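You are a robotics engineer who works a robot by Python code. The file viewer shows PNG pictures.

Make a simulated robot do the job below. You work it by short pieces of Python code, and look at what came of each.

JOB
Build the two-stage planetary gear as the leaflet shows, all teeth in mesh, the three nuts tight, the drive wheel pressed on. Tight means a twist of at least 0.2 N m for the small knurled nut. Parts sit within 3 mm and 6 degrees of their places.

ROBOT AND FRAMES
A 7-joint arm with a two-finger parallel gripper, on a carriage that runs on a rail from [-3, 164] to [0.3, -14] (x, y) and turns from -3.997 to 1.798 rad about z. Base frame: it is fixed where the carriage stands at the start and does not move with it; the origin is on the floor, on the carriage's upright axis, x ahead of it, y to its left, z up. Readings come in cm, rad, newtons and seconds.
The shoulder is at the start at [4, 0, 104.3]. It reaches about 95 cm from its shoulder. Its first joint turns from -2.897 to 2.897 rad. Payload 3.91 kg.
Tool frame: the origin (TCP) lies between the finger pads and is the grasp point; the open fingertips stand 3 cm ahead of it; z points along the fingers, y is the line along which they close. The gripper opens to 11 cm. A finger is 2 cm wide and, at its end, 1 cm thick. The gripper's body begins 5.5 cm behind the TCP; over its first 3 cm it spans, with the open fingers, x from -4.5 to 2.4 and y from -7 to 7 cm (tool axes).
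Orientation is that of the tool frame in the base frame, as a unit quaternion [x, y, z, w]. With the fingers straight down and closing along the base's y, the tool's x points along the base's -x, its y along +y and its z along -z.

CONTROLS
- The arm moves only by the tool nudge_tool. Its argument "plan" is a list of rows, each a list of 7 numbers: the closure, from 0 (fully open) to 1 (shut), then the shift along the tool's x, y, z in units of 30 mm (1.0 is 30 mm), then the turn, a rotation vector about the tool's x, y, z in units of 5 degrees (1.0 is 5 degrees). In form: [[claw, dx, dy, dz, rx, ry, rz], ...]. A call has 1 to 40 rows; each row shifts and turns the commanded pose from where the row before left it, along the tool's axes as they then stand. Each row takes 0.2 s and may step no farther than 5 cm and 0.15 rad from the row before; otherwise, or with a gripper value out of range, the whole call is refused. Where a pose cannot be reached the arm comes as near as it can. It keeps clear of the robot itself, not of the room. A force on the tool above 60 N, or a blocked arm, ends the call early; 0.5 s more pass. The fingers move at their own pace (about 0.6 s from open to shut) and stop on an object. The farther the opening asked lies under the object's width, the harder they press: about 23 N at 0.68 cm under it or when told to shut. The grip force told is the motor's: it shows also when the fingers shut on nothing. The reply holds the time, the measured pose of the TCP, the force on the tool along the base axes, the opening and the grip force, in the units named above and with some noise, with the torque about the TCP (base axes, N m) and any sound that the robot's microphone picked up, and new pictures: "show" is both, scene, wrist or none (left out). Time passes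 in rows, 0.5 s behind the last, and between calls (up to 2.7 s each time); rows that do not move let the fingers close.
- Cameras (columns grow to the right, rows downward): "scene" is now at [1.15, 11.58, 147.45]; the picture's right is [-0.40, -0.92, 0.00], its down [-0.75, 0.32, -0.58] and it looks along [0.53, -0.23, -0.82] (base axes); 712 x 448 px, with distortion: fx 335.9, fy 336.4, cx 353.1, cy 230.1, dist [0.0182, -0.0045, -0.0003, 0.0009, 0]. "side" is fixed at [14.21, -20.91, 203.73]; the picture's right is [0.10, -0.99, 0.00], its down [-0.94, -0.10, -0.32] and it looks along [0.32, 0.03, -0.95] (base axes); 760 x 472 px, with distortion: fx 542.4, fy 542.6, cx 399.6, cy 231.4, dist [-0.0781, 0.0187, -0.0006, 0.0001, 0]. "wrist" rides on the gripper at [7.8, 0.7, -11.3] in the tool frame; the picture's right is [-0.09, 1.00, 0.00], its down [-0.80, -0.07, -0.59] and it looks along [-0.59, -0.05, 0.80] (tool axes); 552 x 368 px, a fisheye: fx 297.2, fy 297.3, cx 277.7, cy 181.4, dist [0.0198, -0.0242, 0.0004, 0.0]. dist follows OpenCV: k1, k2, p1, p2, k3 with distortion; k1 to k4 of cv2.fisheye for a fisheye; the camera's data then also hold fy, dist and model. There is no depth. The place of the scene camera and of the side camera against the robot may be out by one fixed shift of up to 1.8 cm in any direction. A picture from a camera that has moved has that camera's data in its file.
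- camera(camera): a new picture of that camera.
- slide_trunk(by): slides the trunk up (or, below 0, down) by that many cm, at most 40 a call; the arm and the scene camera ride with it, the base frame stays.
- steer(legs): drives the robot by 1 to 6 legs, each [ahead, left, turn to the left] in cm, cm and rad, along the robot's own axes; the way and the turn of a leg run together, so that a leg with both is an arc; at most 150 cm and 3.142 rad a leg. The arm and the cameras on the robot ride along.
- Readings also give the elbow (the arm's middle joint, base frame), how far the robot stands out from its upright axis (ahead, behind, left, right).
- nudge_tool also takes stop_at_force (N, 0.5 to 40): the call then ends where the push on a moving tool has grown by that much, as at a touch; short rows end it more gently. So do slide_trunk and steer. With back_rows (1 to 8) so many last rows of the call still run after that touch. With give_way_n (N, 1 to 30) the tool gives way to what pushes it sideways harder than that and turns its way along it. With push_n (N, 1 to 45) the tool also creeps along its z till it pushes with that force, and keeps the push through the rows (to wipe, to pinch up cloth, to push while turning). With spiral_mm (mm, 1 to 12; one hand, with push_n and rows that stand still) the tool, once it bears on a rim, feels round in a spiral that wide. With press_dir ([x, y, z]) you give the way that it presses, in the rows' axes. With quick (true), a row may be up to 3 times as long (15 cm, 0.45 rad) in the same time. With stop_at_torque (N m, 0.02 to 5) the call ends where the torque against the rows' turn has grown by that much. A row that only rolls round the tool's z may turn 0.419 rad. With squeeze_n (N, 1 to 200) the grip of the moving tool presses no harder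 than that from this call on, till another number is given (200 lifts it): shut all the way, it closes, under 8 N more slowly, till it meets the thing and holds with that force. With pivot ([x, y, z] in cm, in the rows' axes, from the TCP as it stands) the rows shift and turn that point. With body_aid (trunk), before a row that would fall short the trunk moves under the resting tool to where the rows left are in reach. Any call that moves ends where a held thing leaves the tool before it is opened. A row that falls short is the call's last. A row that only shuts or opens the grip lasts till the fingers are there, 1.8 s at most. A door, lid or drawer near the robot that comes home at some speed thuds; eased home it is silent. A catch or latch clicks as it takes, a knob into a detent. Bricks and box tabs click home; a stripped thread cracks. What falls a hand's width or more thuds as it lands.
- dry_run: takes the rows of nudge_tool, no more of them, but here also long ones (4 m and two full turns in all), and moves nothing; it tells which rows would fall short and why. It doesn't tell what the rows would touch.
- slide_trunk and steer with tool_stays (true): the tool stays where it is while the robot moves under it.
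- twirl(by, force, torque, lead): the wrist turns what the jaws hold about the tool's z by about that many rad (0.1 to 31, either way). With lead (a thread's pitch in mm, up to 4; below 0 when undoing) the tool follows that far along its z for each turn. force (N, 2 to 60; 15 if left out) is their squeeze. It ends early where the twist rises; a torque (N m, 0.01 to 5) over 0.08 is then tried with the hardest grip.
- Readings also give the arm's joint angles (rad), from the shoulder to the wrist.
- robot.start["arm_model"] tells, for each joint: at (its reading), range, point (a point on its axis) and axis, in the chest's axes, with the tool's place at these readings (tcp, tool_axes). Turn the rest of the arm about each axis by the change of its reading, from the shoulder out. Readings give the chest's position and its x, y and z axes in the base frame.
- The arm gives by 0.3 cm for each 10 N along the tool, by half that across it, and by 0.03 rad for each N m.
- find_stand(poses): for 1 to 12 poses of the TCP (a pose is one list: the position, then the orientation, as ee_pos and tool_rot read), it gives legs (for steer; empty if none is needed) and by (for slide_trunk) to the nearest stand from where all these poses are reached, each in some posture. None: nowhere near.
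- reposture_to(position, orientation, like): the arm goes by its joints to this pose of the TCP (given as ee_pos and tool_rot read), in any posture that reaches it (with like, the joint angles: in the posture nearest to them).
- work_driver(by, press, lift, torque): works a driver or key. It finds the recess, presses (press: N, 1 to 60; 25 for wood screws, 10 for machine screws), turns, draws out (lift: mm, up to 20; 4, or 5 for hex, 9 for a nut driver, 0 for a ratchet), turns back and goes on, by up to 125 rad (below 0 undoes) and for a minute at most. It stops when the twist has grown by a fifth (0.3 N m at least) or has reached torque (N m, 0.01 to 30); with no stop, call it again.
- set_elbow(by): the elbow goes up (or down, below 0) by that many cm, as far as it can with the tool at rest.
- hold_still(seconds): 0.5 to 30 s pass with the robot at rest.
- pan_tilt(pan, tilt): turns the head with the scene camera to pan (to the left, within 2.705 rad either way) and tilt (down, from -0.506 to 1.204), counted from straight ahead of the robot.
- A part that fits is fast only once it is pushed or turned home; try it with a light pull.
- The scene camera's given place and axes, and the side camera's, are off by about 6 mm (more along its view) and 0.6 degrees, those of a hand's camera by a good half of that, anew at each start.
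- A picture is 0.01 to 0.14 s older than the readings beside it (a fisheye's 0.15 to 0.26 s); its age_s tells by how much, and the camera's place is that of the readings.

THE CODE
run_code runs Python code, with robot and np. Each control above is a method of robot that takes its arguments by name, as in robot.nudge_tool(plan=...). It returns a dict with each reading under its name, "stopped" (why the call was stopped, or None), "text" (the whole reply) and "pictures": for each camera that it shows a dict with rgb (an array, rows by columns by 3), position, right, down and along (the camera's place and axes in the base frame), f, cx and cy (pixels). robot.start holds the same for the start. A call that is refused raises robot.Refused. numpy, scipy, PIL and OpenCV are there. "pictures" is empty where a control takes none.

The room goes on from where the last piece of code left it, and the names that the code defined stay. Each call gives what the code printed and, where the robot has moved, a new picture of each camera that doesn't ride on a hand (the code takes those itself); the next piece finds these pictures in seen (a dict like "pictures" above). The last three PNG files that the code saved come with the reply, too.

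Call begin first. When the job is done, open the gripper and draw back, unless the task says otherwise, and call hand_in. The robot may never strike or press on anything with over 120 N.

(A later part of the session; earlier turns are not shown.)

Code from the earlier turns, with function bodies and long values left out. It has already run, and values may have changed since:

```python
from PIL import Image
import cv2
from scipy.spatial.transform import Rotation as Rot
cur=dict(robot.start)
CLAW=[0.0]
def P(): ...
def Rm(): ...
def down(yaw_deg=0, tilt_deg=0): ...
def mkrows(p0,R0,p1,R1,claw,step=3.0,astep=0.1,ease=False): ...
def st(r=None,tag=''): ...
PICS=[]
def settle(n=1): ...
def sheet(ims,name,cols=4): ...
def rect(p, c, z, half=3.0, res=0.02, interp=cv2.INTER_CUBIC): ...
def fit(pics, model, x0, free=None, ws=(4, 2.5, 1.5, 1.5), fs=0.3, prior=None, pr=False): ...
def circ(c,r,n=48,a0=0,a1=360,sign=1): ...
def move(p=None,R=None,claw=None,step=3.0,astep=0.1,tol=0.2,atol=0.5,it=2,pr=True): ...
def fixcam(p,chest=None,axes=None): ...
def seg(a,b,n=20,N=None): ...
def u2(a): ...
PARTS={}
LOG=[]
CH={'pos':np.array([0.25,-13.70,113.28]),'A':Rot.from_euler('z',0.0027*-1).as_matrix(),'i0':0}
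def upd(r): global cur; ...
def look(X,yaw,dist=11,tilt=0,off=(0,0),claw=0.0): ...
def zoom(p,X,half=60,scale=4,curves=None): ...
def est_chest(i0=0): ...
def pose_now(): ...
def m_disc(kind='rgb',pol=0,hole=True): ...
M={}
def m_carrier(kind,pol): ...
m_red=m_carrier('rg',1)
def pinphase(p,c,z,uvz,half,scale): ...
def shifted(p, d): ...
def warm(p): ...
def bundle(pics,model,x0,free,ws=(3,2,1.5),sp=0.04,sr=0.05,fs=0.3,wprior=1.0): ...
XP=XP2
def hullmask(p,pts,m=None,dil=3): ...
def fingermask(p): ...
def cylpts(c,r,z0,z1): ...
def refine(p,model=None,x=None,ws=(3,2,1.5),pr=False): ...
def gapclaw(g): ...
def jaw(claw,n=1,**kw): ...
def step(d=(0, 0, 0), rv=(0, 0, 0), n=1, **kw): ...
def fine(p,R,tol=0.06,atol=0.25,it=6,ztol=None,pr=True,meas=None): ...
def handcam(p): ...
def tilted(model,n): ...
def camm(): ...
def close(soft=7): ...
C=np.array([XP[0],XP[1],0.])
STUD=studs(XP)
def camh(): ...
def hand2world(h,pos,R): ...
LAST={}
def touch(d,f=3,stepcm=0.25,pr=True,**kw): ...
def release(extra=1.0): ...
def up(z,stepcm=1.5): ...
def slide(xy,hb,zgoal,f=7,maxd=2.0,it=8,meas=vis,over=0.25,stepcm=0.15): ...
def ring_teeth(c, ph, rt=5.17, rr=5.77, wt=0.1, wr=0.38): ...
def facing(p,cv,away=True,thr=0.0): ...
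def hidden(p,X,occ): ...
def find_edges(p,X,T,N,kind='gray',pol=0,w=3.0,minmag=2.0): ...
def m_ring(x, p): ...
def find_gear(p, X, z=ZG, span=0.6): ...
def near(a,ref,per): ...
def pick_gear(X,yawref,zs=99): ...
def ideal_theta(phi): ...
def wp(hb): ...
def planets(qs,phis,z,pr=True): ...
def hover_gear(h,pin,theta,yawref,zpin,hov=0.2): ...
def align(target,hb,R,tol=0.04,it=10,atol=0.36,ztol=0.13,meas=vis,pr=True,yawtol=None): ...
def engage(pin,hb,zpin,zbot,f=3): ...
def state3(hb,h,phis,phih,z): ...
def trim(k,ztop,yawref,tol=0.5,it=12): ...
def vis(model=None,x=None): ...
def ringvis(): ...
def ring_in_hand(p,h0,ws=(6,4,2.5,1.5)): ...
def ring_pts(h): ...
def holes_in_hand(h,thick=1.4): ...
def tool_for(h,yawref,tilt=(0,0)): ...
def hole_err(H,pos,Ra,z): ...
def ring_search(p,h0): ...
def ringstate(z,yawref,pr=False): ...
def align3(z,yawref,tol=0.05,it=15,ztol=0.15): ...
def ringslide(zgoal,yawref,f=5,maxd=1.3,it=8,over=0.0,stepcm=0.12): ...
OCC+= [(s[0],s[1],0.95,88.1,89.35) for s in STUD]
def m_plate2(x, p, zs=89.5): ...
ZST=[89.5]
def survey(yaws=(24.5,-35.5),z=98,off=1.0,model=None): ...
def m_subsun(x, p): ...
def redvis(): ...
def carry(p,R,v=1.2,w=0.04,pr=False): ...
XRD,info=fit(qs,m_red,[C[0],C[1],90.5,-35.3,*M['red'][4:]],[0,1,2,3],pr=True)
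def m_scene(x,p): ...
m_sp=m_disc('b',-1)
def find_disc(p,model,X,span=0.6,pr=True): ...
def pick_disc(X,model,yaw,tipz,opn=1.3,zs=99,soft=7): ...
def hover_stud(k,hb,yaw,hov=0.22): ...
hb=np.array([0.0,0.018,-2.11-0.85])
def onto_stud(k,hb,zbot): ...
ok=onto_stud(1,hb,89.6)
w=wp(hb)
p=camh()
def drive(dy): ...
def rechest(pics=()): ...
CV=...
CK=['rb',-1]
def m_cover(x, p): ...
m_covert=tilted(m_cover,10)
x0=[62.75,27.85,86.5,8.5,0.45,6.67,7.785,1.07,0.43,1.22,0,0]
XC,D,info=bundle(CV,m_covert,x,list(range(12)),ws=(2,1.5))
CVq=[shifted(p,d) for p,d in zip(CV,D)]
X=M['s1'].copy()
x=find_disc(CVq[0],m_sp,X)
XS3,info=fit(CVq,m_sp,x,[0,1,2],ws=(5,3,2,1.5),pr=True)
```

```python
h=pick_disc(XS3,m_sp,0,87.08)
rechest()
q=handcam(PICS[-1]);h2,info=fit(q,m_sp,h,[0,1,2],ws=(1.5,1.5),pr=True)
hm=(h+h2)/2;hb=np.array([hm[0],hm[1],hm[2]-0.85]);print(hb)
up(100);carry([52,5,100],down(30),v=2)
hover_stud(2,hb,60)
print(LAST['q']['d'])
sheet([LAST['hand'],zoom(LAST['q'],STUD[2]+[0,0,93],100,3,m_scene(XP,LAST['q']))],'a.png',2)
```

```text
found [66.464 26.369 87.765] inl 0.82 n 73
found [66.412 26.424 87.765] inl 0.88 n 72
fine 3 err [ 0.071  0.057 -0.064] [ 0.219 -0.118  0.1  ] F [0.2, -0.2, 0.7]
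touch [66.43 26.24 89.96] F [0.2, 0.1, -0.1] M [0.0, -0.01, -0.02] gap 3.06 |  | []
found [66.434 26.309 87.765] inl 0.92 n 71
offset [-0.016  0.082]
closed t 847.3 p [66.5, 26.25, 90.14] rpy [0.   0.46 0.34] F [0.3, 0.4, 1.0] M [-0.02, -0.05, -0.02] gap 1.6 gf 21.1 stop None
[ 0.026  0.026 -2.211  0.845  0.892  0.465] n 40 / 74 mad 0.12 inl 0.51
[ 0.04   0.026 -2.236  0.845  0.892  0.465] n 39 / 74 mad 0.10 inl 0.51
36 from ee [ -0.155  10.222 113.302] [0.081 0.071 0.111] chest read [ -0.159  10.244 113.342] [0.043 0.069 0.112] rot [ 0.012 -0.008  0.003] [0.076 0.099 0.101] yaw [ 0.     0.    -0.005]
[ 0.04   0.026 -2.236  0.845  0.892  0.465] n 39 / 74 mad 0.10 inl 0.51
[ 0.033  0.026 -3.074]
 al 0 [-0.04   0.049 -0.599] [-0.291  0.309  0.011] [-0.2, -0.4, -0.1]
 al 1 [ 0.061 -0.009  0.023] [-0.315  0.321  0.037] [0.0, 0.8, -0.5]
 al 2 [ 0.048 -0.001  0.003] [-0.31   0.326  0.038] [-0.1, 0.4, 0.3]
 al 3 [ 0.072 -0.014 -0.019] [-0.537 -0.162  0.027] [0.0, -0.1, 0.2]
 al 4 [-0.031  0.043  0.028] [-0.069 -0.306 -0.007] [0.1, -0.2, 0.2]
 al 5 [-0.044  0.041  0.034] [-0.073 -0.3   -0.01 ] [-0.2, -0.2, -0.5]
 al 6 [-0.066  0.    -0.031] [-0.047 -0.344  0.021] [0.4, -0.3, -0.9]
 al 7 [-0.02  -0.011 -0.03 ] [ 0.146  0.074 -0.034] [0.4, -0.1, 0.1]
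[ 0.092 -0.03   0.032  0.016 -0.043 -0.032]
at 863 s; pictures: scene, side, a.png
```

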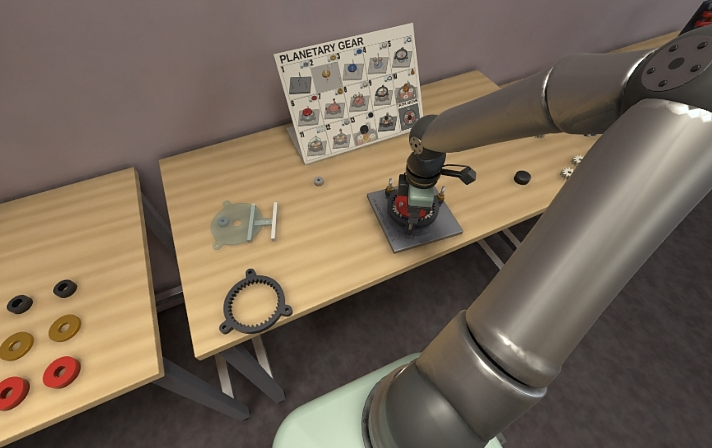

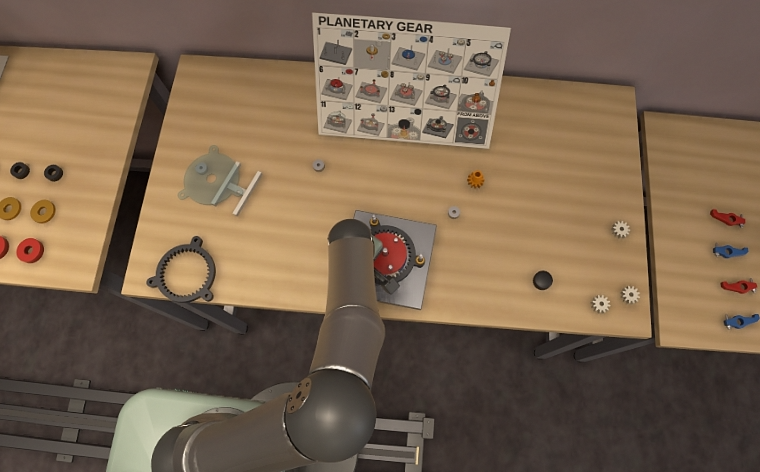

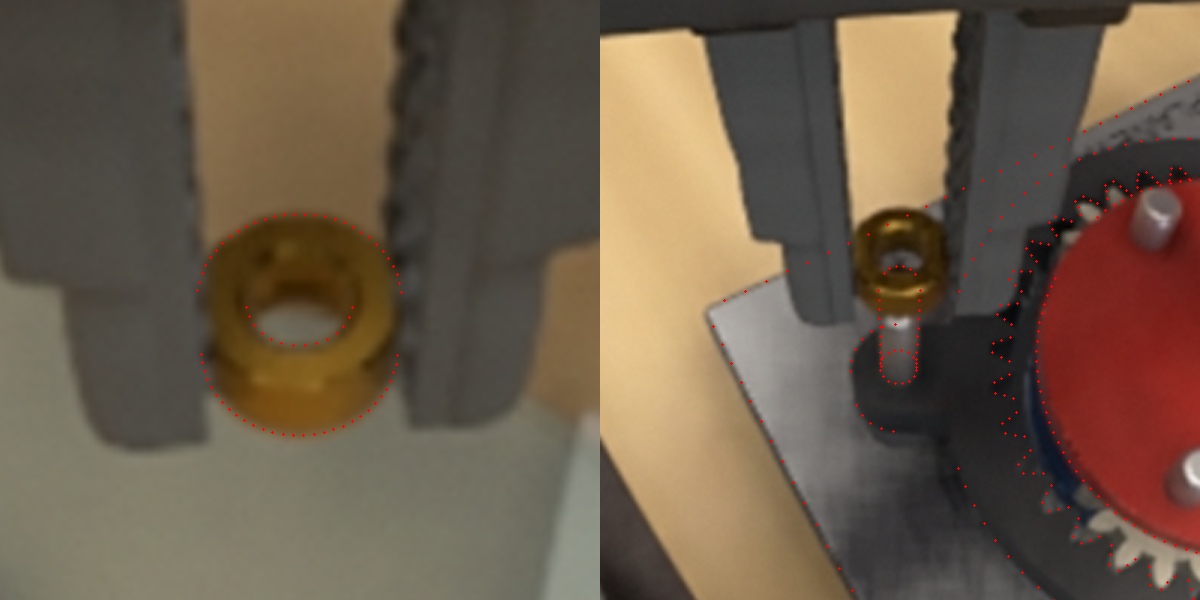

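```python
ok=onto_stud(2,hb,89.6);print(ok)
w=wp(hb);print(w)
if w[2]<89.85:
    release(0.9);up(100)
    OCC.append((STUD[2][0],STUD[2][1],0.85,89.6,90.4))
    move([48,-2,103],down(0),claw=0)
    drive(-24.3)
    qs=survey((-35.5,24.5,84.5),z=99,model=m_scene);rechest()
    print([q['d'] for q in qs])
    x,info=fit(qs,m_red,XRD,[0,1,2,3],pr=True)
    for s in STUD: x,info=fit(qs,m_disc('rb',1,False),[s[0],s[1],90.45,0.85,0.89,0],[0,1,2],pr=True)
    sheet([zoom(q,C+[0,0,90],140,3.2) for q in qs[:2]],'a.png',2)
```

```text
touch [ 41.09 -11.22  96.16] F [0.8, 0.4, -1.0] M [-0.01, -0.04, 0.04] gap 1.6 |  | []
engaged? [ 0.029 -0.036 -0.518] [-0.16, 0.13, -0.05]
 sl 0 err [-0.028  0.037 -3.579] F [-0.16, 0.13, -0.05]
touch [ 41.14 -11.06  94.4 ] F [1.3, -2.3, -0.5] M [-0.05, -0.01, 0.01] gap 1.6 |  | []
 sl 1 err [ 0.027 -0.044 -1.777] F [1.28, -1.65, -0.38]
touch [ 41.17 -11.23  92.61] F [-0.5, 0.6, 0.5] M [0.06, 0.02, -0.02] gap 1.6 |  | []
 sl 2 err [-0.059  0.064 -0.025] F [-0.49, -0.04, 0.64]
True
[ 41.271 -11.178  89.64 ]
released t 874.4 p [41.2, -11.19, 92.62] rpy [-0.04  0.16 60.  ] F [1.4, -1.0, 0.1] M [0.0, 0.0, -0.02] gap 2.51 gf 0.0 stop None
 t 880.3 p [47.86, -1.84, 103.05] rpy [-0.46 -0.11  0.34] F [-0.1, 0.1, 1.0] M [0.0, -0.02, 0.02] gap 10.96 gf 0.0 stop None
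drive t 882.2 p [48.32, -25.76, 103.14] rpy [-0.23  0.34  0.11] F [-0.2, -0.1, -0.3] M [0.01, -0.01, -0.01] gap 10.96 gf 0.1 stop None
[0.26, -13.43, -0.009] [0.31, -13.7, 113.34] [[1.0, -0.0069, -0.0001], [0.0069, 1.0, 0.0], [0.0001, 0.0, 1.0]]
9 from ee [  0.226 -13.649 113.283] [0.05  0.042 0.059] chest read [  0.359 -13.739 113.201] [0.003 0.012 0.007] rot [ 0.032  0.021 -0.021] [0.038 0.058 0.094] yaw [ 0.    -0.    -0.007]
[array([-0.018, -0.036,  0.073, -0.025, -0.046, -0.017]), array([-0.031,  0.023,  0.082,  0.019, -0.036,  0.067]), array([-0.03 ,  0.016,  0.063,  0.03 ,  0.014,  0.012])]
[ 47.518 -15.62   90.513 -35.346   0.772   4.65    0.693   0.492   1.267   3.604] n 546 / 576 mad 0.31 inl 0.64
[ 46.751 -23.336  90.559   0.85    0.89    0.   ] n 108 / 180 mad 0.21 inl 0.47
[ 54.593 -12.423  90.465   0.85    0.89    0.   ] n 127 / 180 mad 0.18 inl 0.60
[ 41.241 -11.198  90.577   0.85    0.89    0.   ] n 93 / 180 mad 0.17 inl 0.42
at 892 s; pictures: scene, side, a.png
```

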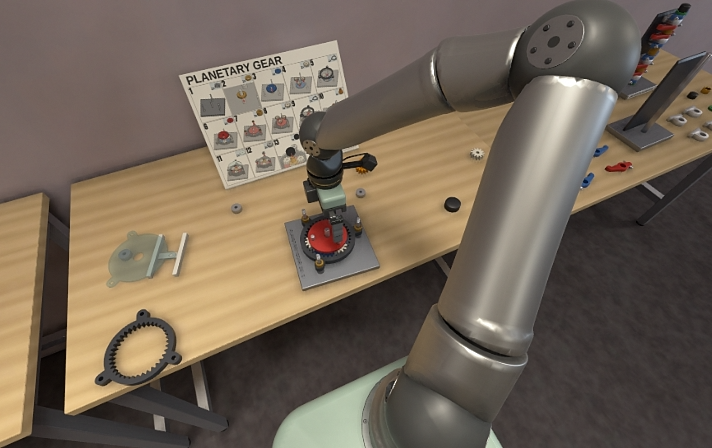

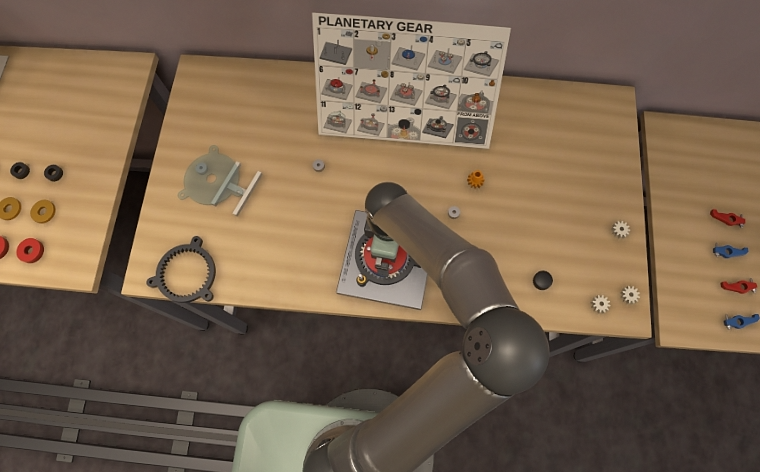

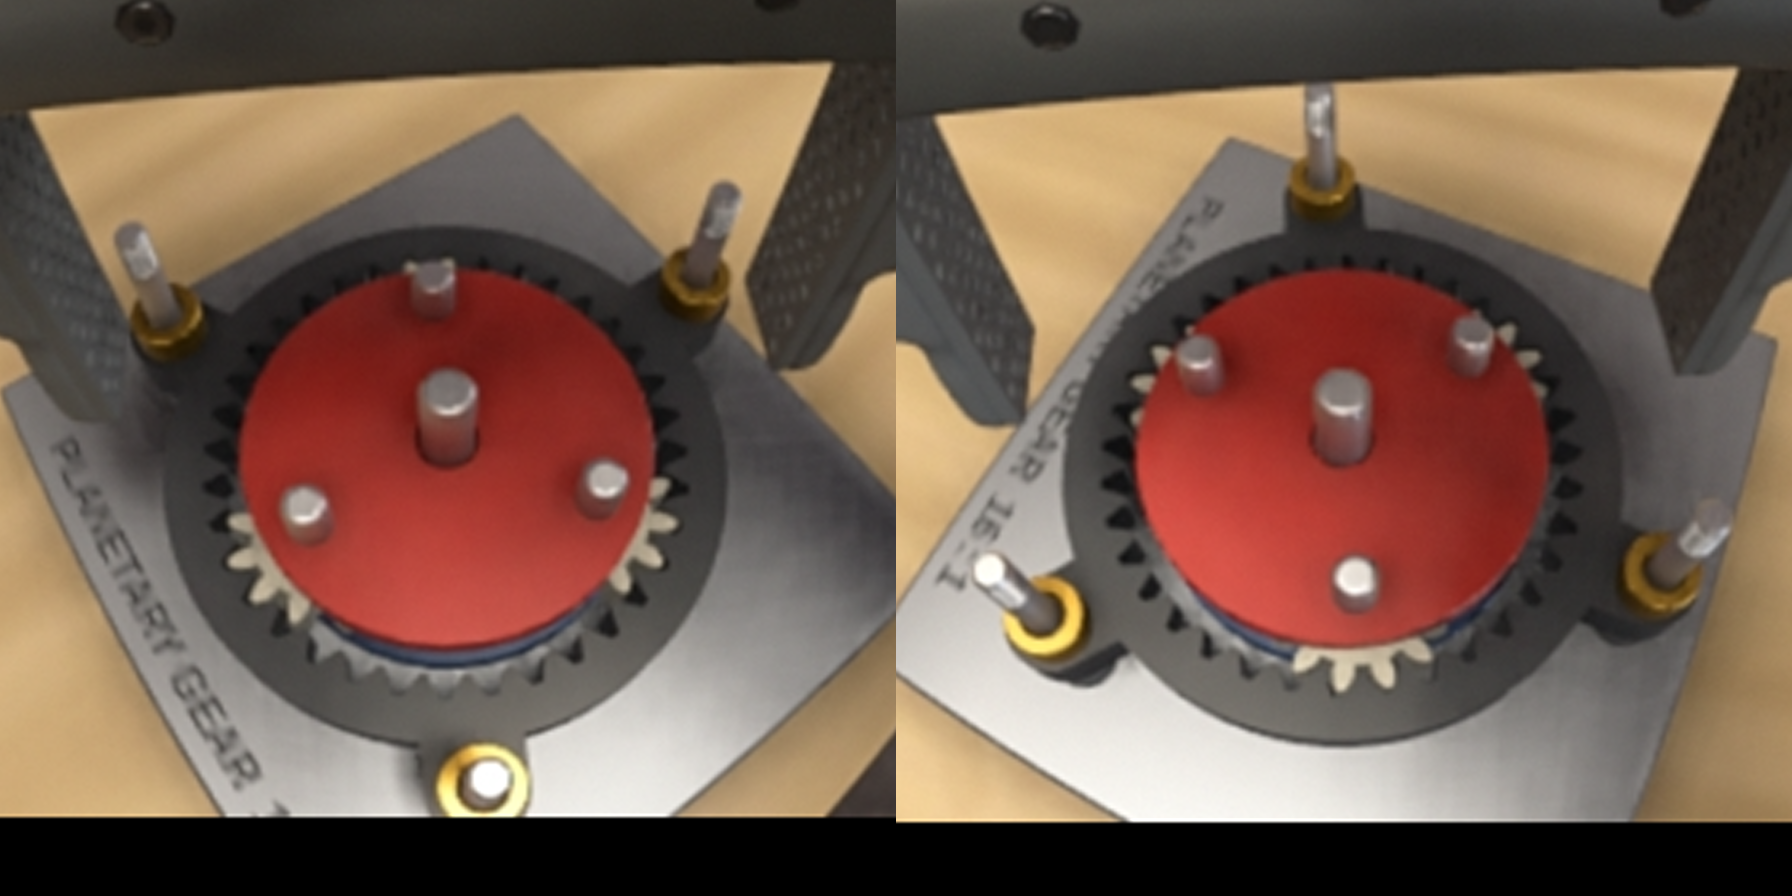

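```python
up(101);r=upd(robot.set_elbow(by=12));print(r['elbow'],r['joint angles'])
ZST[0]=90.5
h=pick_gear(np.array([41.8,-64.4]),-45);rechest()
def place_planet(h,phi,cen,ztop_carrier,yawref,dth=0.0):
    pin=np.array([cen[0],cen[1],0])+3.6*u2(phi);zpin=ztop_carrier+1.3
    hb,yaw=hover_gear(h,pin,ideal_theta(phi)+dth,yawref,zpin)
    ok=engage(pin,hb,zpin,ztop_carrier)
    if not ok:
        w=wp(hb);e=w-pin;step([-e[0]*.7,-e[1]*.7,0]);settle();ok=engage(pin,hb,zpin,ztop_carrier)
    return ok,pin,hb,yaw
ok,pin,hb,yaw=place_planet(h,-35.35,XRD,90.52,-35.5);print(ok)
if ok:
    e,er=align(C+3.6*u2(-35.4)+[0,0,90.65],hb,down(ideal_theta(-35.4)-h[3]),tol=0.035,it=10,yawtol=0.3,ztol=0.12)
sheet([cv2.resize(LAST['hand'],(780,780)),zoom(LAST['q'],pin+[0,0,90],130,3)],'a.png',2)
```

```text
[22.0, -21.1, 146.36] [0.475, 0.426, 0.487, 2.077, -0.298, 0.71, -1.272]
gear [ 41.745 -64.421  86.43   20.703] inl 0.98 n 152
gear [ 41.703 -64.476  86.43   20.271] inl 0.93 n 150
fine 3 err [ 0.022 -0.081  0.033] [-0.047 -0.162  0.142] F [0.7, 0.4, 0.3]
touch [ 41.76 -64.4   88.35] F [0.2, -0.2, 0.0] M [0.01, 0.0, 0.01] gap 5.41 |  | []
closed t 910.7 p [41.74, -64.45, 88.34] rpy [  0.05   0.15 -54.77] F [0.1, 0.7, -0.2] M [-0.01, 0.01, 0.0] gap 3.89 gf 21.5 stop None
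[ 0.081  0.022 -1.917 15.272  0.413  2.033  1.442  0.51 ] n 125 / 152 mad 0.21 inl 0.72
[ 0.077  0.022 -1.909 15.27   0.413  2.033  1.442  0.51 ] n 125 / 152 mad 0.21 inl 0.72
[ 0.077  0.022 -1.91  15.229  0.413  2.033  1.442  0.51  -0.264 -0.035] n 125 / 152 mad 0.22 inl 0.72
29 from ee [  0.258 -13.7   113.267] [0.053 0.07  0.064] chest read [  0.36  -13.734 113.22 ] [0.006 0.01  0.014] rot [ 0.011 -0.009  0.009] [0.068 0.089 0.106] yaw [-0.    -0.    -0.007]
 al 0 [-0.103  0.11  -0.635] [ 0.141 -0.134  0.026] [0.6, -0.2, 0.5]
 al 1 [-0.048 -0.027  0.09 ] [ 0.149 -0.096 -0.045] [-0.3, -0.2, -0.7]
 al 2 [-0.047 -0.026 -0.019] [ 0.145 -0.143 -0.052] [0.6, 0.4, -0.2]
 al 3 [-0.046 -0.024 -0.012] [ 0.147 -0.146 -0.051] [-0.6, 0.2, 0.9]
 al 4 [-0.045 -0.018 -0.108] [ 0.165 -0.137 -0.009] [0.7, -0.4, -0.3]
 al 5 [-0.009  0.083  0.007] [ 0.149 -0.13  -0.009] [-1.1, 0.3, -0.6]
 al 6 [ 0.089  0.029 -0.002] [ 0.152 -0.12  -0.047] [0.0, 0.3, 0.4]
 al 7 [ 0.091  0.032 -0.   ] [ 0.153 -0.12  -0.047] [-0.1, 0.4, -0.4]
 al 8 [ 0.046 -0.067  0.01 ] [ 0.174 -0.137 -0.049] [0.3, -0.2, -0.6]
 al 9 [-0.052 -0.011 -0.085] [ 0.177 -0.128 -0.003] [-0.7, -0.5, -0.5]
 al 10 [-0.056 -0.005  0.042] [ 0.169 -0.168  0.001] [0.5, -1.5, 0.2]
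touch [ 50.32 -17.53  94.73] F [0.2, 0.4, 0.5] M [-0.01, 0.02, 0.0] gap 3.89 |  | []
engaged? [-0.04   0.023 -0.331] [-0.04, -0.16, -0.05]
 sl 0 err [ 0.043 -0.037 -0.842] F [-0.04, -0.16, -0.05]
touch [ 50.34 -17.69  93.9 ] F [0.3, 0.2, 0.3] M [0.02, -0.01, 0.0] gap 3.89 |  | []
 sl 1 err [ 0.043  0.074 -0.016] F [0.04, 0.19, -0.14]
True
 al 0 [ 0.063  0.047 -0.005] [ 0.165 -0.125  0.092] [-0.3, 0.3, -1.0]
 al 1 [ 0.062  0.045 -0.009] [ 0.166 -0.117  0.098] [0.1, -0.3, -0.6]
 al 2 [ 0.021 -0.05  -0.101] [ 0.186 -0.081  0.084] [-0.1, 0.1, -0.2]
 al 3 [-0.053 -0.005  0.015] [ 0.126 -0.188  0.067] [-0.4, 0.2, 0.0]
 al 4 [-0.014 -0.028  0.02 ] [ 0.172 -0.154  0.056] [-0.3, -0.4, -0.3]
at 935 s; pictures: scene, side, a.png
```

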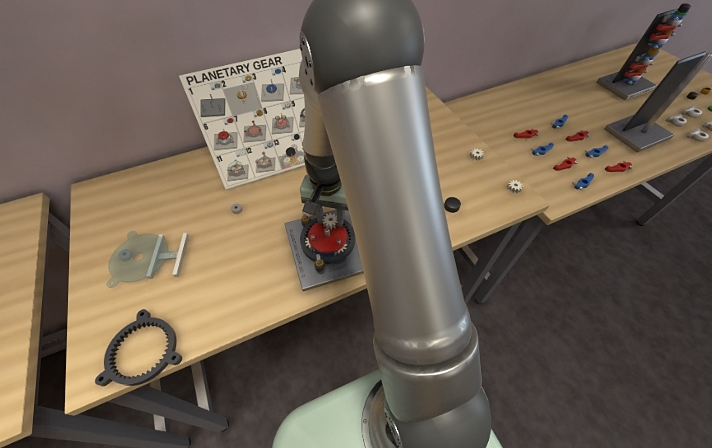

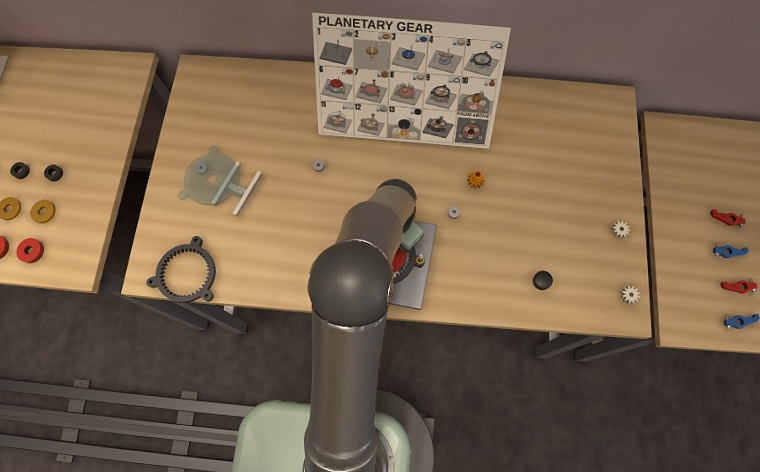

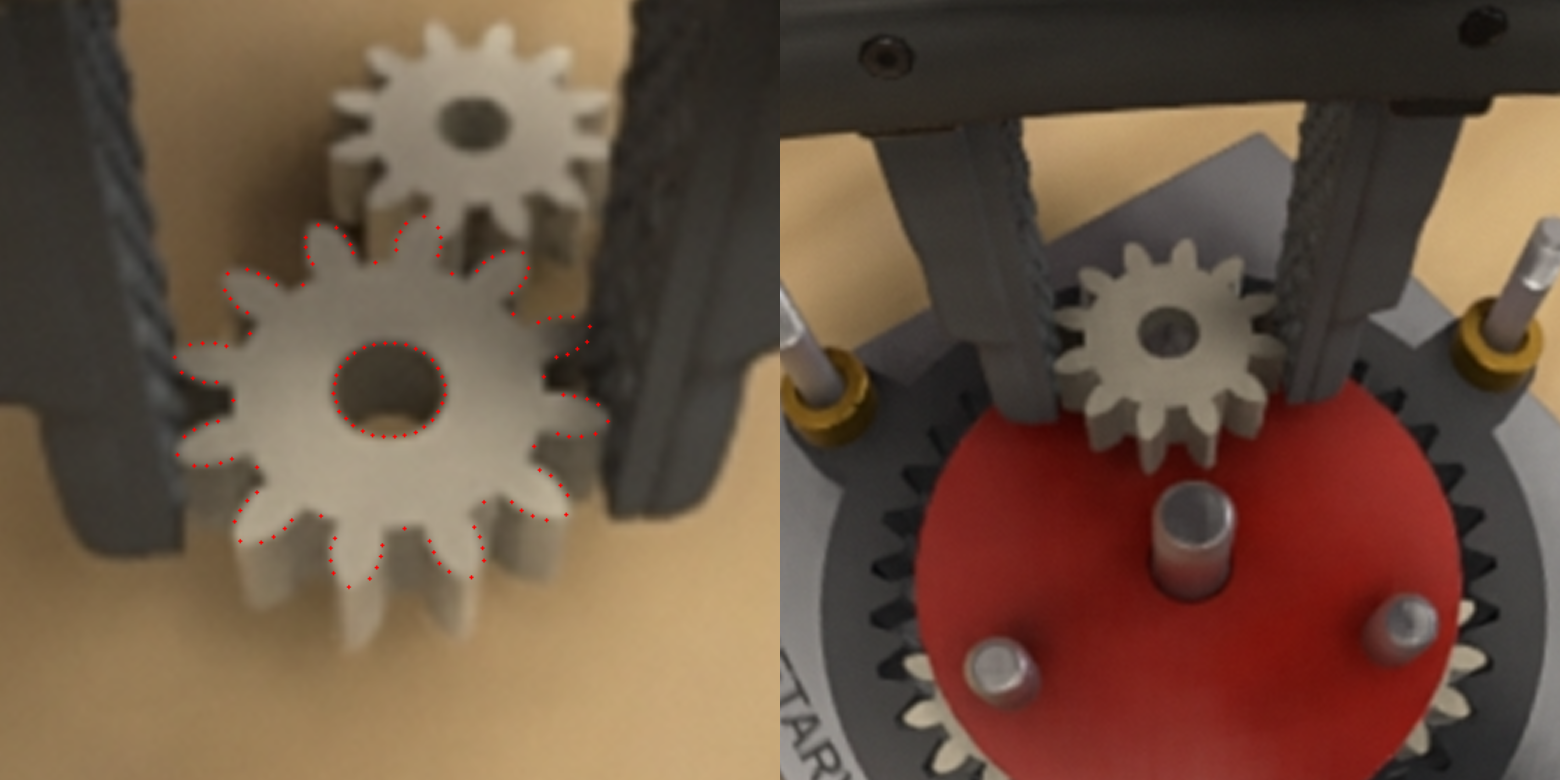

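```python
release(1.0);up(99)
qs=survey((-35.5,24.5),z=99.5,model=m_scene);PLN=planets(qs,[-35.4],91.92,2)
XRD,info=fit(qs,m_red,XRD,[0,1,3],pr=True)
OCC.append((PLN[0][0][0],PLN[0][0][1],1.7,90.55,91.8))
h=pick_gear(np.array([44.5,-71.2]),-45,zs=100)
ok,pin,hb,yaw=place_planet(h,XRD[3]+240,XRD,90.52,24.5);print(ok)
if ok:
    e,er=align(C+3.6*u2(204.6)+[0,0,90.65],hb,down(near(ideal_theta(204.6)-h[3],24.5,30)),tol=0.035,it=10,yawtol=0.3,ztol=0.12)
sheet([cv2.resize(LAST['hand'],(780,780)),zoom(LAST['q'],pin+[0,0,90],130,3)],'a.png',2)
```

```text
released t 935.6 p [50.36, -17.73, 93.93] rpy [ -0.14   0.07 -36.  ] F [-0.4, -0.4, -0.3] M [0.04, 0.02, -0.04] gap 4.9 gf 0.2 stop None
   [ 50.437 -17.69   91.92  -20.438] 0.91
   [ 50.452 -17.712  91.92  -20.448] 0.93
planet phi -35.14 R 3.579 z 91.89 theta -20.41 mismatch 0.83 inl 0.90
[ 47.537 -15.641  90.524 -34.877   0.772   4.65    0.693   0.492   1.267   3.604] n 303 / 384 mad 0.23 inl 0.54
gear [ 44.495 -71.321  86.43   15.787] inl 0.96 n 152
gear [ 44.512 -71.263  86.43   15.855] inl 0.91 n 150
fine 0 err [-0.011  0.003 -0.003] [ 0.076  0.107 -0.187] F [0.6, 0.3, -0.6]
touch [ 44.41 -71.48  88.32] F [0.3, 0.2, -0.4] M [-0.02, -0.01, 0.0] gap 5.35 |  | []
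closed t 958.9 p [44.41, -71.4, 88.27] rpy [ -0.27   0.24 -58.92] F [-0.7, 0.0, 0.2] M [-0.04, 0.03, 0.02] gap 3.86 gf 22.1 stop None
[-0.136  0.026 -1.884 14.842  0.413  2.033  1.442  0.51 ] n 102 / 152 mad 0.22 inl 0.55
[-0.102  0.023 -1.943 14.825  0.413  2.033  1.442  0.51 ] n 101 / 152 mad 0.21 inl 0.55
[-0.1    0.023 -1.948 14.892  0.413  2.033  1.442  0.51   0.354  0.035] n 101 / 152 mad 0.20 inl 0.55
 al 0 [ 0.184  0.01  -0.626] [-0.144 -0.008 -0.131] [0.1, 0.2, -0.2]
 al 1 [ 0.099  0.053 -0.004] [-0.134 -0.027 -0.093] [0.0, 0.4, -0.2]
 al 2 [-0.005  0.04   0.057] [-0.143 -0.009 -0.143] [0.1, 0.4, -0.5]
 al 3 [-0.006  0.027  0.056] [-0.141 -0.01  -0.092] [-0.4, -0.7, -0.4]
touch [ 44.42 -17.12  94.68] F [-0.3, -0.6, -0.3] M [-0.01, 0.0, -0.01] gap 3.86 |  | []
engaged? [ 0.039  0.039 -0.337] [-0.28, 0.13, -0.51]
 sl 0 err [-0.034 -0.029 -0.816] F [-0.28, 0.13, -0.51]
touch [ 44.39 -17.14  93.83] F [-0.2, 0.4, 0.7] M [0.02, 0.01, 0.0] gap 3.86 |  | []
 sl 1 err [-0.019  0.01   0.031] F [-0.12, -0.07, -0.67]
True
 al 0 [-0.03   0.032  0.043] [-0.152 -0.009  0.911] [-0.1, -0.1, 0.6]
 al 1 [0.011 0.02  0.054] [ 0.109 -0.129  0.056] [0.4, 0.8, -0.4]
at 976 s; pictures: scene, side, a.png
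```

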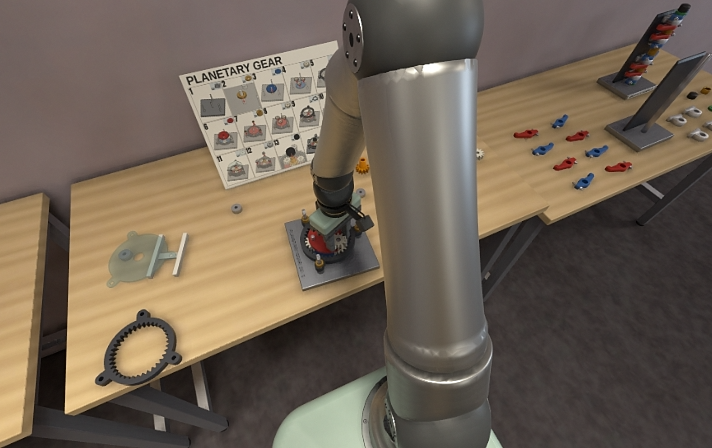

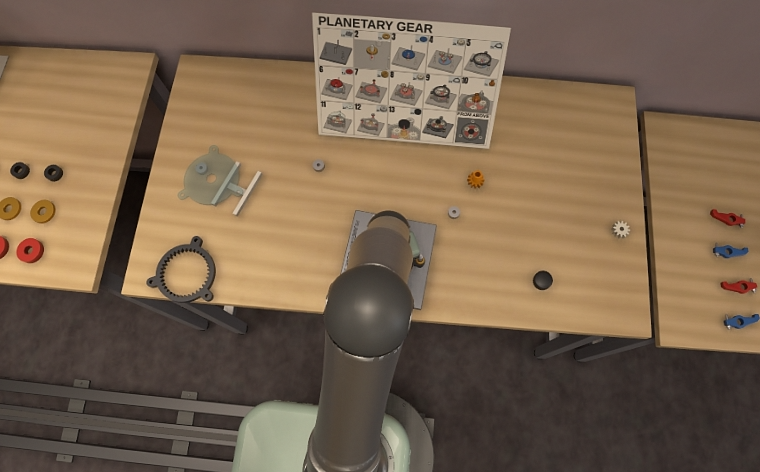

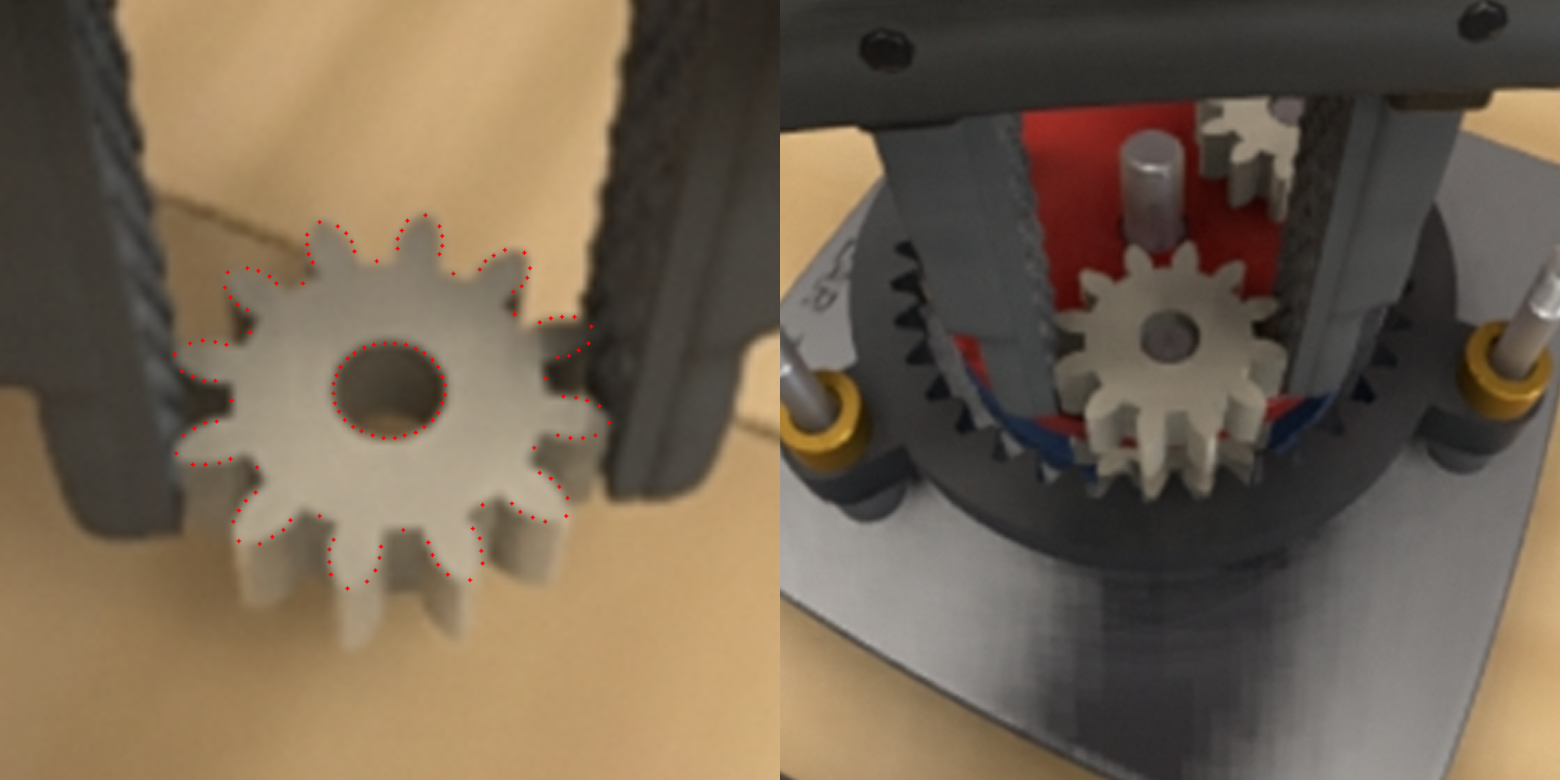

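```python
release(1.0);up(99)
qs=survey((24.5,-35.5),z=99.5,model=m_scene);PLN=planets(qs,[-35.2,204.6],91.92,2)
XRD,info=fit(qs,m_red,XRD,[0,1,3],pr=True)
OCC.append((PLN[1][0][0],PLN[1][0][1],1.7,90.55,91.8))
move([52,-50,100],down(-45,-10),claw=gapclaw(5.4))
g3=np.array([59.9,-69.4,0])
for tilt in (-15,-20,-25):
    R_=down(-45,tilt)
    for zt in (85.5,89.5):
        tp=g3+[0,0,zt]-R_.apply([0,0,3.0])
        print(tilt,zt,tp,robot.dry_run(plan=mkrows(P(),Rm(),tp,R_,CLAW[0]))['text'][:200])
```

```text
released t 976.8 p [44.43, -17.14, 93.88] rpy [-0.09  0.14 24.49] F [0.1, -0.1, -0.9] M [-0.02, -0.01, 0.03] gap 4.86 gf 0.0 stop None
   [ 50.435 -17.713  91.92  -20.636] 0.91
   [ 50.433 -17.698  91.92  -20.778] 0.91
planet phi -35.31 R 3.569 z 91.89 theta -20.71 mismatch 0.20 inl 0.92
   [ 44.254 -17.133  91.92  219.2  ] 0.91
   [ 44.26  -17.13   91.92  219.254] 0.93
planet phi 204.36 R 3.599 z 91.92 theta 219.22 mismatch -0.55 inl 0.92
[ 47.53  -15.646  90.524 -35.112   0.772   4.65    0.693   0.492   1.267   3.604] n 241 / 384 mad 0.24 inl 0.45
 t 989.8 p [51.94, -50.04, 100.0] rpy [  0.11 -10.4  -45.26] F [-0.6, 0.7, 0.0] M [0.0, -0.05, -0.01] gap 5.41 gf 0.1 stop None
-15 85.5 [ 59.351 -68.851  88.398] every row is in reach
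-15 89.5 [ 59.351 -68.851  92.398] every row is in reach
-20 85.5 [ 59.174 -68.674  88.319] every row is in reach
-20 89.5 [ 59.174 -68.674  92.319] every row is in reach
-25 85.5 [ 59.003 -68.503  88.219] every row is in reach
-25 89.5 [ 59.003 -68.503  92.219] every row is in reach
at 990 s; pictures: scene, side
```

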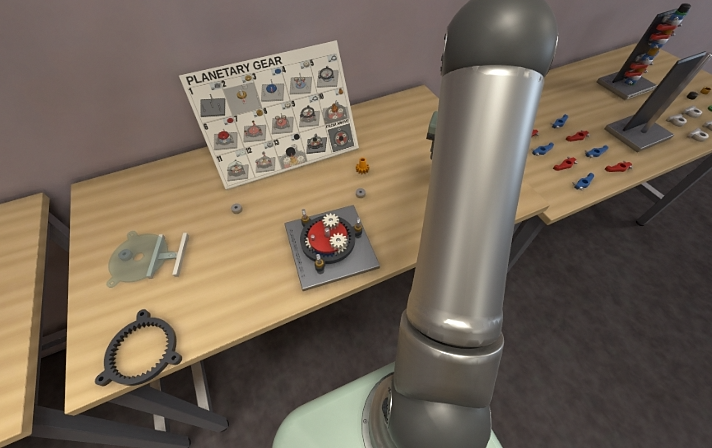

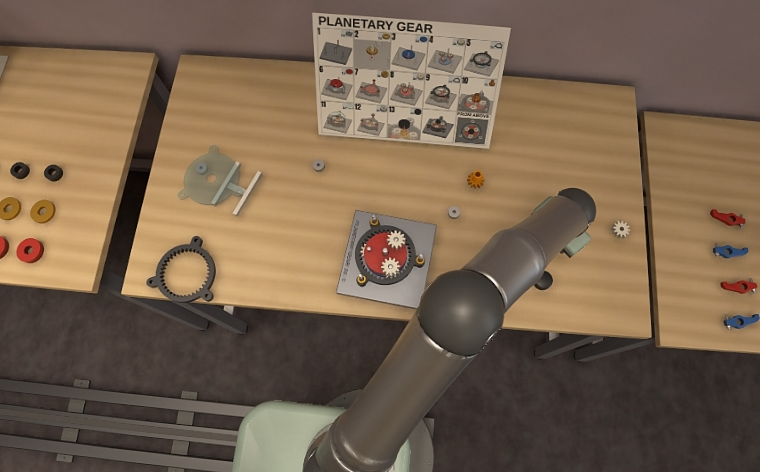

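```python
R_=down(-45,-20)
move(g3+[0,0,90]-R_.apply([0,0,2.5]),R_)
x=find_gear(camh(),g3);yaw=near(x[3]+15,-45,30);R_=down(yaw,-20);g=np.array([x[0],x[1],0])
move(g+[0,0,87.6]-R_.apply([0,0,2.5]),R_)
x=find_gear(camh(),x,span=0.3);yaw=near(x[3]+15,yaw,30);R_=down(yaw,-20);g=np.array([x[0],x[1],0])
fine(g+[0,0,87.4]-R_.apply([0,0,2.5]),R_,0.08,0.4,it=3)
tp=g+[0,0,85.97]-R_.apply([0,0,2.5]);r=touch([0,0,tp[2]-pose_now()[0][2]],3,0.15)
p=camh();sheet([zoom(p,x[:3],80,4)],'a.png',1)
if not r['stopped']:
    close();zp=pose_now()[0][2];Rp=pose_now()[1];step([0,0,4],n=5);settle(2)
    spot=np.array([54,-56,0]);off=pose_now()[0]-g;off[2]=0
    carry(spot+off+[0,0,zp+4],Rp);carry(spot+off+[0,0,zp+0.7],Rp)
    r=touch([0,0,-1.0],2.5,0.08);print(zp)
    p=camh();sheet([zoom(p,spot+[0,0,86.4],80,4)],'b.png',1)
```

```text
t 993.0 p [59.26, -68.82, 92.31] rpy [ -0.1  -19.98 -44.88] F [0.6, -0.1, -0.4] M [-0.03, 0.01, 0.01] gap 5.41 gf 0.1 stop None
gear [ 59.928 -69.477  86.43   24.776] inl 0.96 n 151
 t 995.6 p [59.53, -68.79, 90.06] rpy [ -0.11 -19.99 -49.83] F [-0.7, 0.5, -0.1] M [0.01, 0.03, 0.01] gap 5.41 gf 0.0 stop None
gear [ 59.924 -69.482  86.43   24.808] inl 0.85 n 151
fine 2 err [-0.012 -0.012  0.055] [ 0.186 -0.162  0.193] F [0.0, 0.1, -0.2]
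touch [ 59.26 -68.82  88.26] F [0.8, 0.3, 0.0] M [0.02, -0.04, -0.01] gap 5.41 |  | []
closed t 1002.2 p [59.31, -68.82, 88.33] rpy [  0.41 -19.78 -50.39] F [-0.4, -0.2, 0.0] M [-0.03, 0.03, 0.0] gap 3.89 gf 22.1 stop None
touch [ 53.19 -55.43  88.24] F [-0.7, 0.7, -0.1] M [-0.02, 0.02, -0.03] gap 3.89 | stopped in row 13: the force on the tool changed by as much  | []
88.23353225922698
at 1012 s; pictures: scene, side, a.png, b.png
```

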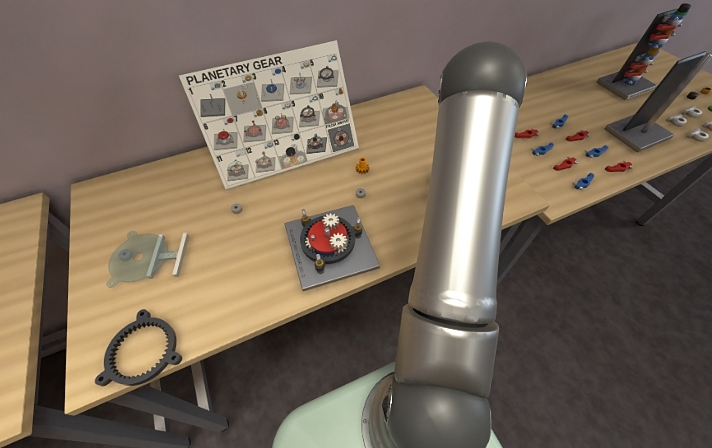

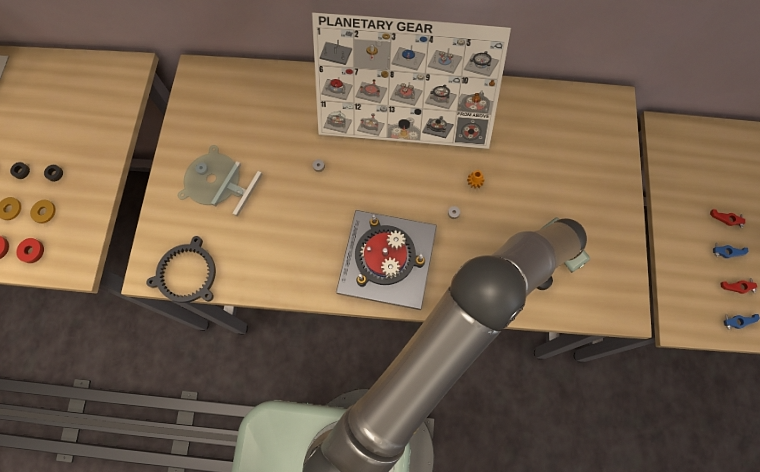

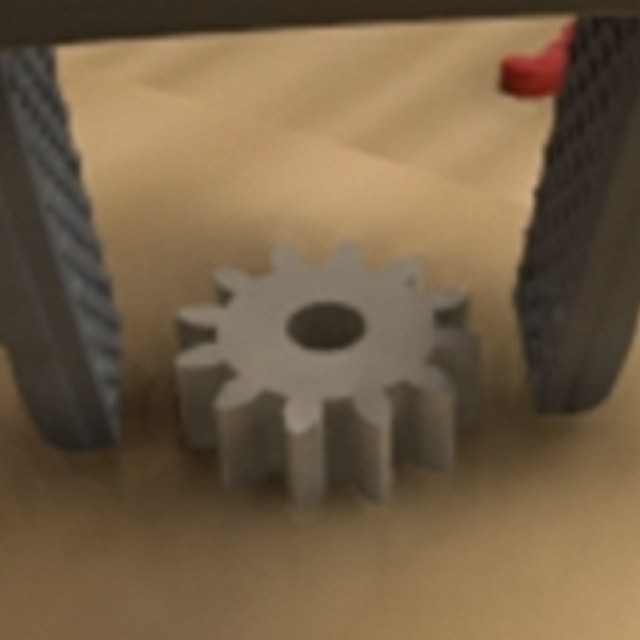

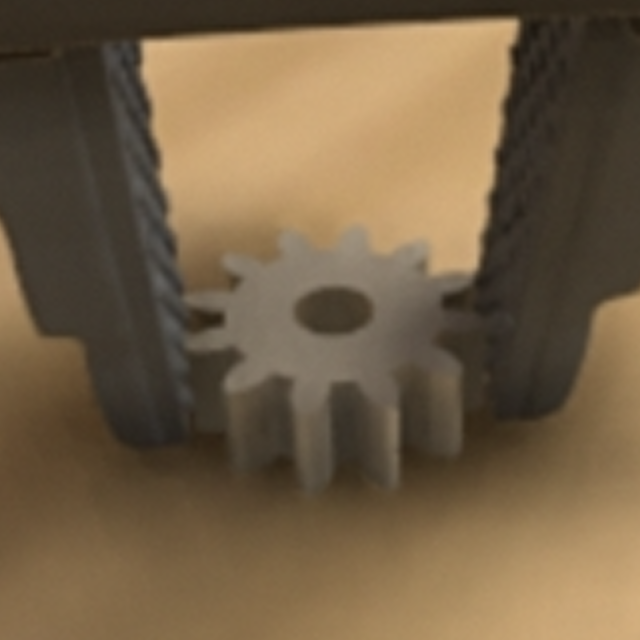

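```python
release(1.4);up(95)
h=pick_gear(np.array([54,-56]),-45,zs=97)
ok,pin,hb,yaw=place_planet(h,XRD[3]+120,XRD,90.52,84.5,dth=0.4);print(ok)
if ok:
    e,er=align(C+3.6*u2(84.7)+[0,0,90.65],hb,down(near(ideal_theta(84.7)-h[3],84.5,30)),tol=0.035,it=10,yawtol=0.3,ztol=0.12)
    state3(hb,h,[-35.3,204.4],84.5,91.92)
sheet([cv2.resize(LAST['hand'],(780,780)),zoom(LAST['q'],pin+[0,0,90],130,3)],'a.png',2)
```

```text
released t 1012.7 p [53.21, -55.22, 88.31] rpy [  0.41 -19.78 -50.39] F [0.1, 0.7, 0.2] M [-0.01, 0.01, -0.02] gap 5.27 gf 0.0 stop None
gear [ 53.972 -56.141  86.43   24.742] inl 0.95 n 152
gear [ 53.988 -56.146  86.43   24.815] inl 0.93 n 152
fine 3 err [ 0.023 -0.002 -0.124] [-0.286  0.047 -0.31 ] F [0.3, -0.5, 0.3]
touch [ 53.95 -56.11  88.28] F [0.1, -0.6, -0.3] M [-0.01, 0.0, -0.04] gap 5.37 |  | []
closed t 1028.7 p [54.02, -56.02, 88.31] rpy [  0.21   0.35 -49.95] F [0.3, -0.7, -0.2] M [0.01, 0.01, -0.01] gap 3.88 gf 21.8 stop None
[ 0.031  0.025 -1.847 14.954  0.413  2.033  1.442  0.51 ] n 123 / 152 mad 0.23 inl 0.68
[ 0.051  0.023 -1.88  14.936  0.413  2.033  1.442  0.51 ] n 124 / 152 mad 0.23 inl 0.67
[ 0.057  0.023 -1.89  14.946  0.413  2.033  1.442  0.51   0.042 -0.119] n 124 / 152 mad 0.22 inl 0.68
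 al 0 [-0.231 -0.131 -0.611] [-0.178 -0.266 -0.085] [0.0, 0.4, 0.5]
 al 1 [ 0.063  0.054 -0.043] [-0.184 -0.242 -0.087] [-0.1, -0.2, 0.8]
 al 2 [ 0.051  0.06  -0.046] [-0.194 -0.197 -0.071] [0.6, -0.2, -0.7]
 al 3 [0.044 0.058 0.063] [-0.159 -0.279 -0.06 ] [0.3, -0.2, 0.2]
 al 4 [-0.098  0.011 -0.051] [-0.169 -0.217  0.001] [0.0, -0.3, -0.1]
 al 5 [ 0.009  0.039 -0.01 ] [-0.167 -0.261 -0.004] [-0.3, 0.3, -0.1]
 al 6 [ 0.011  0.042 -0.017] [-0.169 -0.255 -0.004] [-1.2, -0.8, -0.3]
 al 7 [0.01  0.043 0.091] [-0.153 -0.23   0.04 ] [-0.1, 0.4, -0.6]
 al 8 [ 0.058  0.13  -0.008] [-0.18  -0.286 -0.035] [-0.6, 0.3, -1.1]
 al 9 [ 0.061  0.11  -0.001] [-0.113 -0.252 -0.083] [0.1, 0.4, 0.3]
 al 10 [-0.017 -0.018  0.001] [-0.159 -0.252 -0.02 ] [-0.3, -0.2, -0.5]
touch [ 47.83 -12.04  94.58] F [-0.3, -0.6, 0.4] M [-0.01, 0.01, 0.01] gap 3.88 |  | []
engaged? [ 0.04   0.054 -0.411] [-0.58, -0.55, -0.64]
 sl 0 err [-0.028 -0.081 -0.751] F [-0.58, -0.55, -0.64]
touch [ 47.76 -12.1   93.9 ] F [0.7, 0.1, 0.1] M [0.01, -0.01, -0.03] gap 3.88 |  | []
 sl 1 err [ 0.066 -0.009 -0.06 ] F [0.08, 0.09, -0.32]
True
 al 0 [ 0.084 -0.016 -0.049] [-0.182 -0.275 -0.043] [-0.1, 0.3, -0.2]
 al 1 [-0.014  0.008 -0.047] [-0.189 -0.263 -0.057] [0.0, 0.2, 0.1]
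planet phi -35.34 R 3.566 z 91.88 theta -21.05 mismatch -0.20 inl 0.84
planet phi 203.95 R 3.597 z 91.86 theta 219.06 mismatch -1.53 inl 0.83
held phi 84.30 R 3.581 z 90.71 theta 99.21 mismatch -0.69 [-0.49, 0.23, 0.02]
at 1055 s; pictures: scene, side, a.png
```

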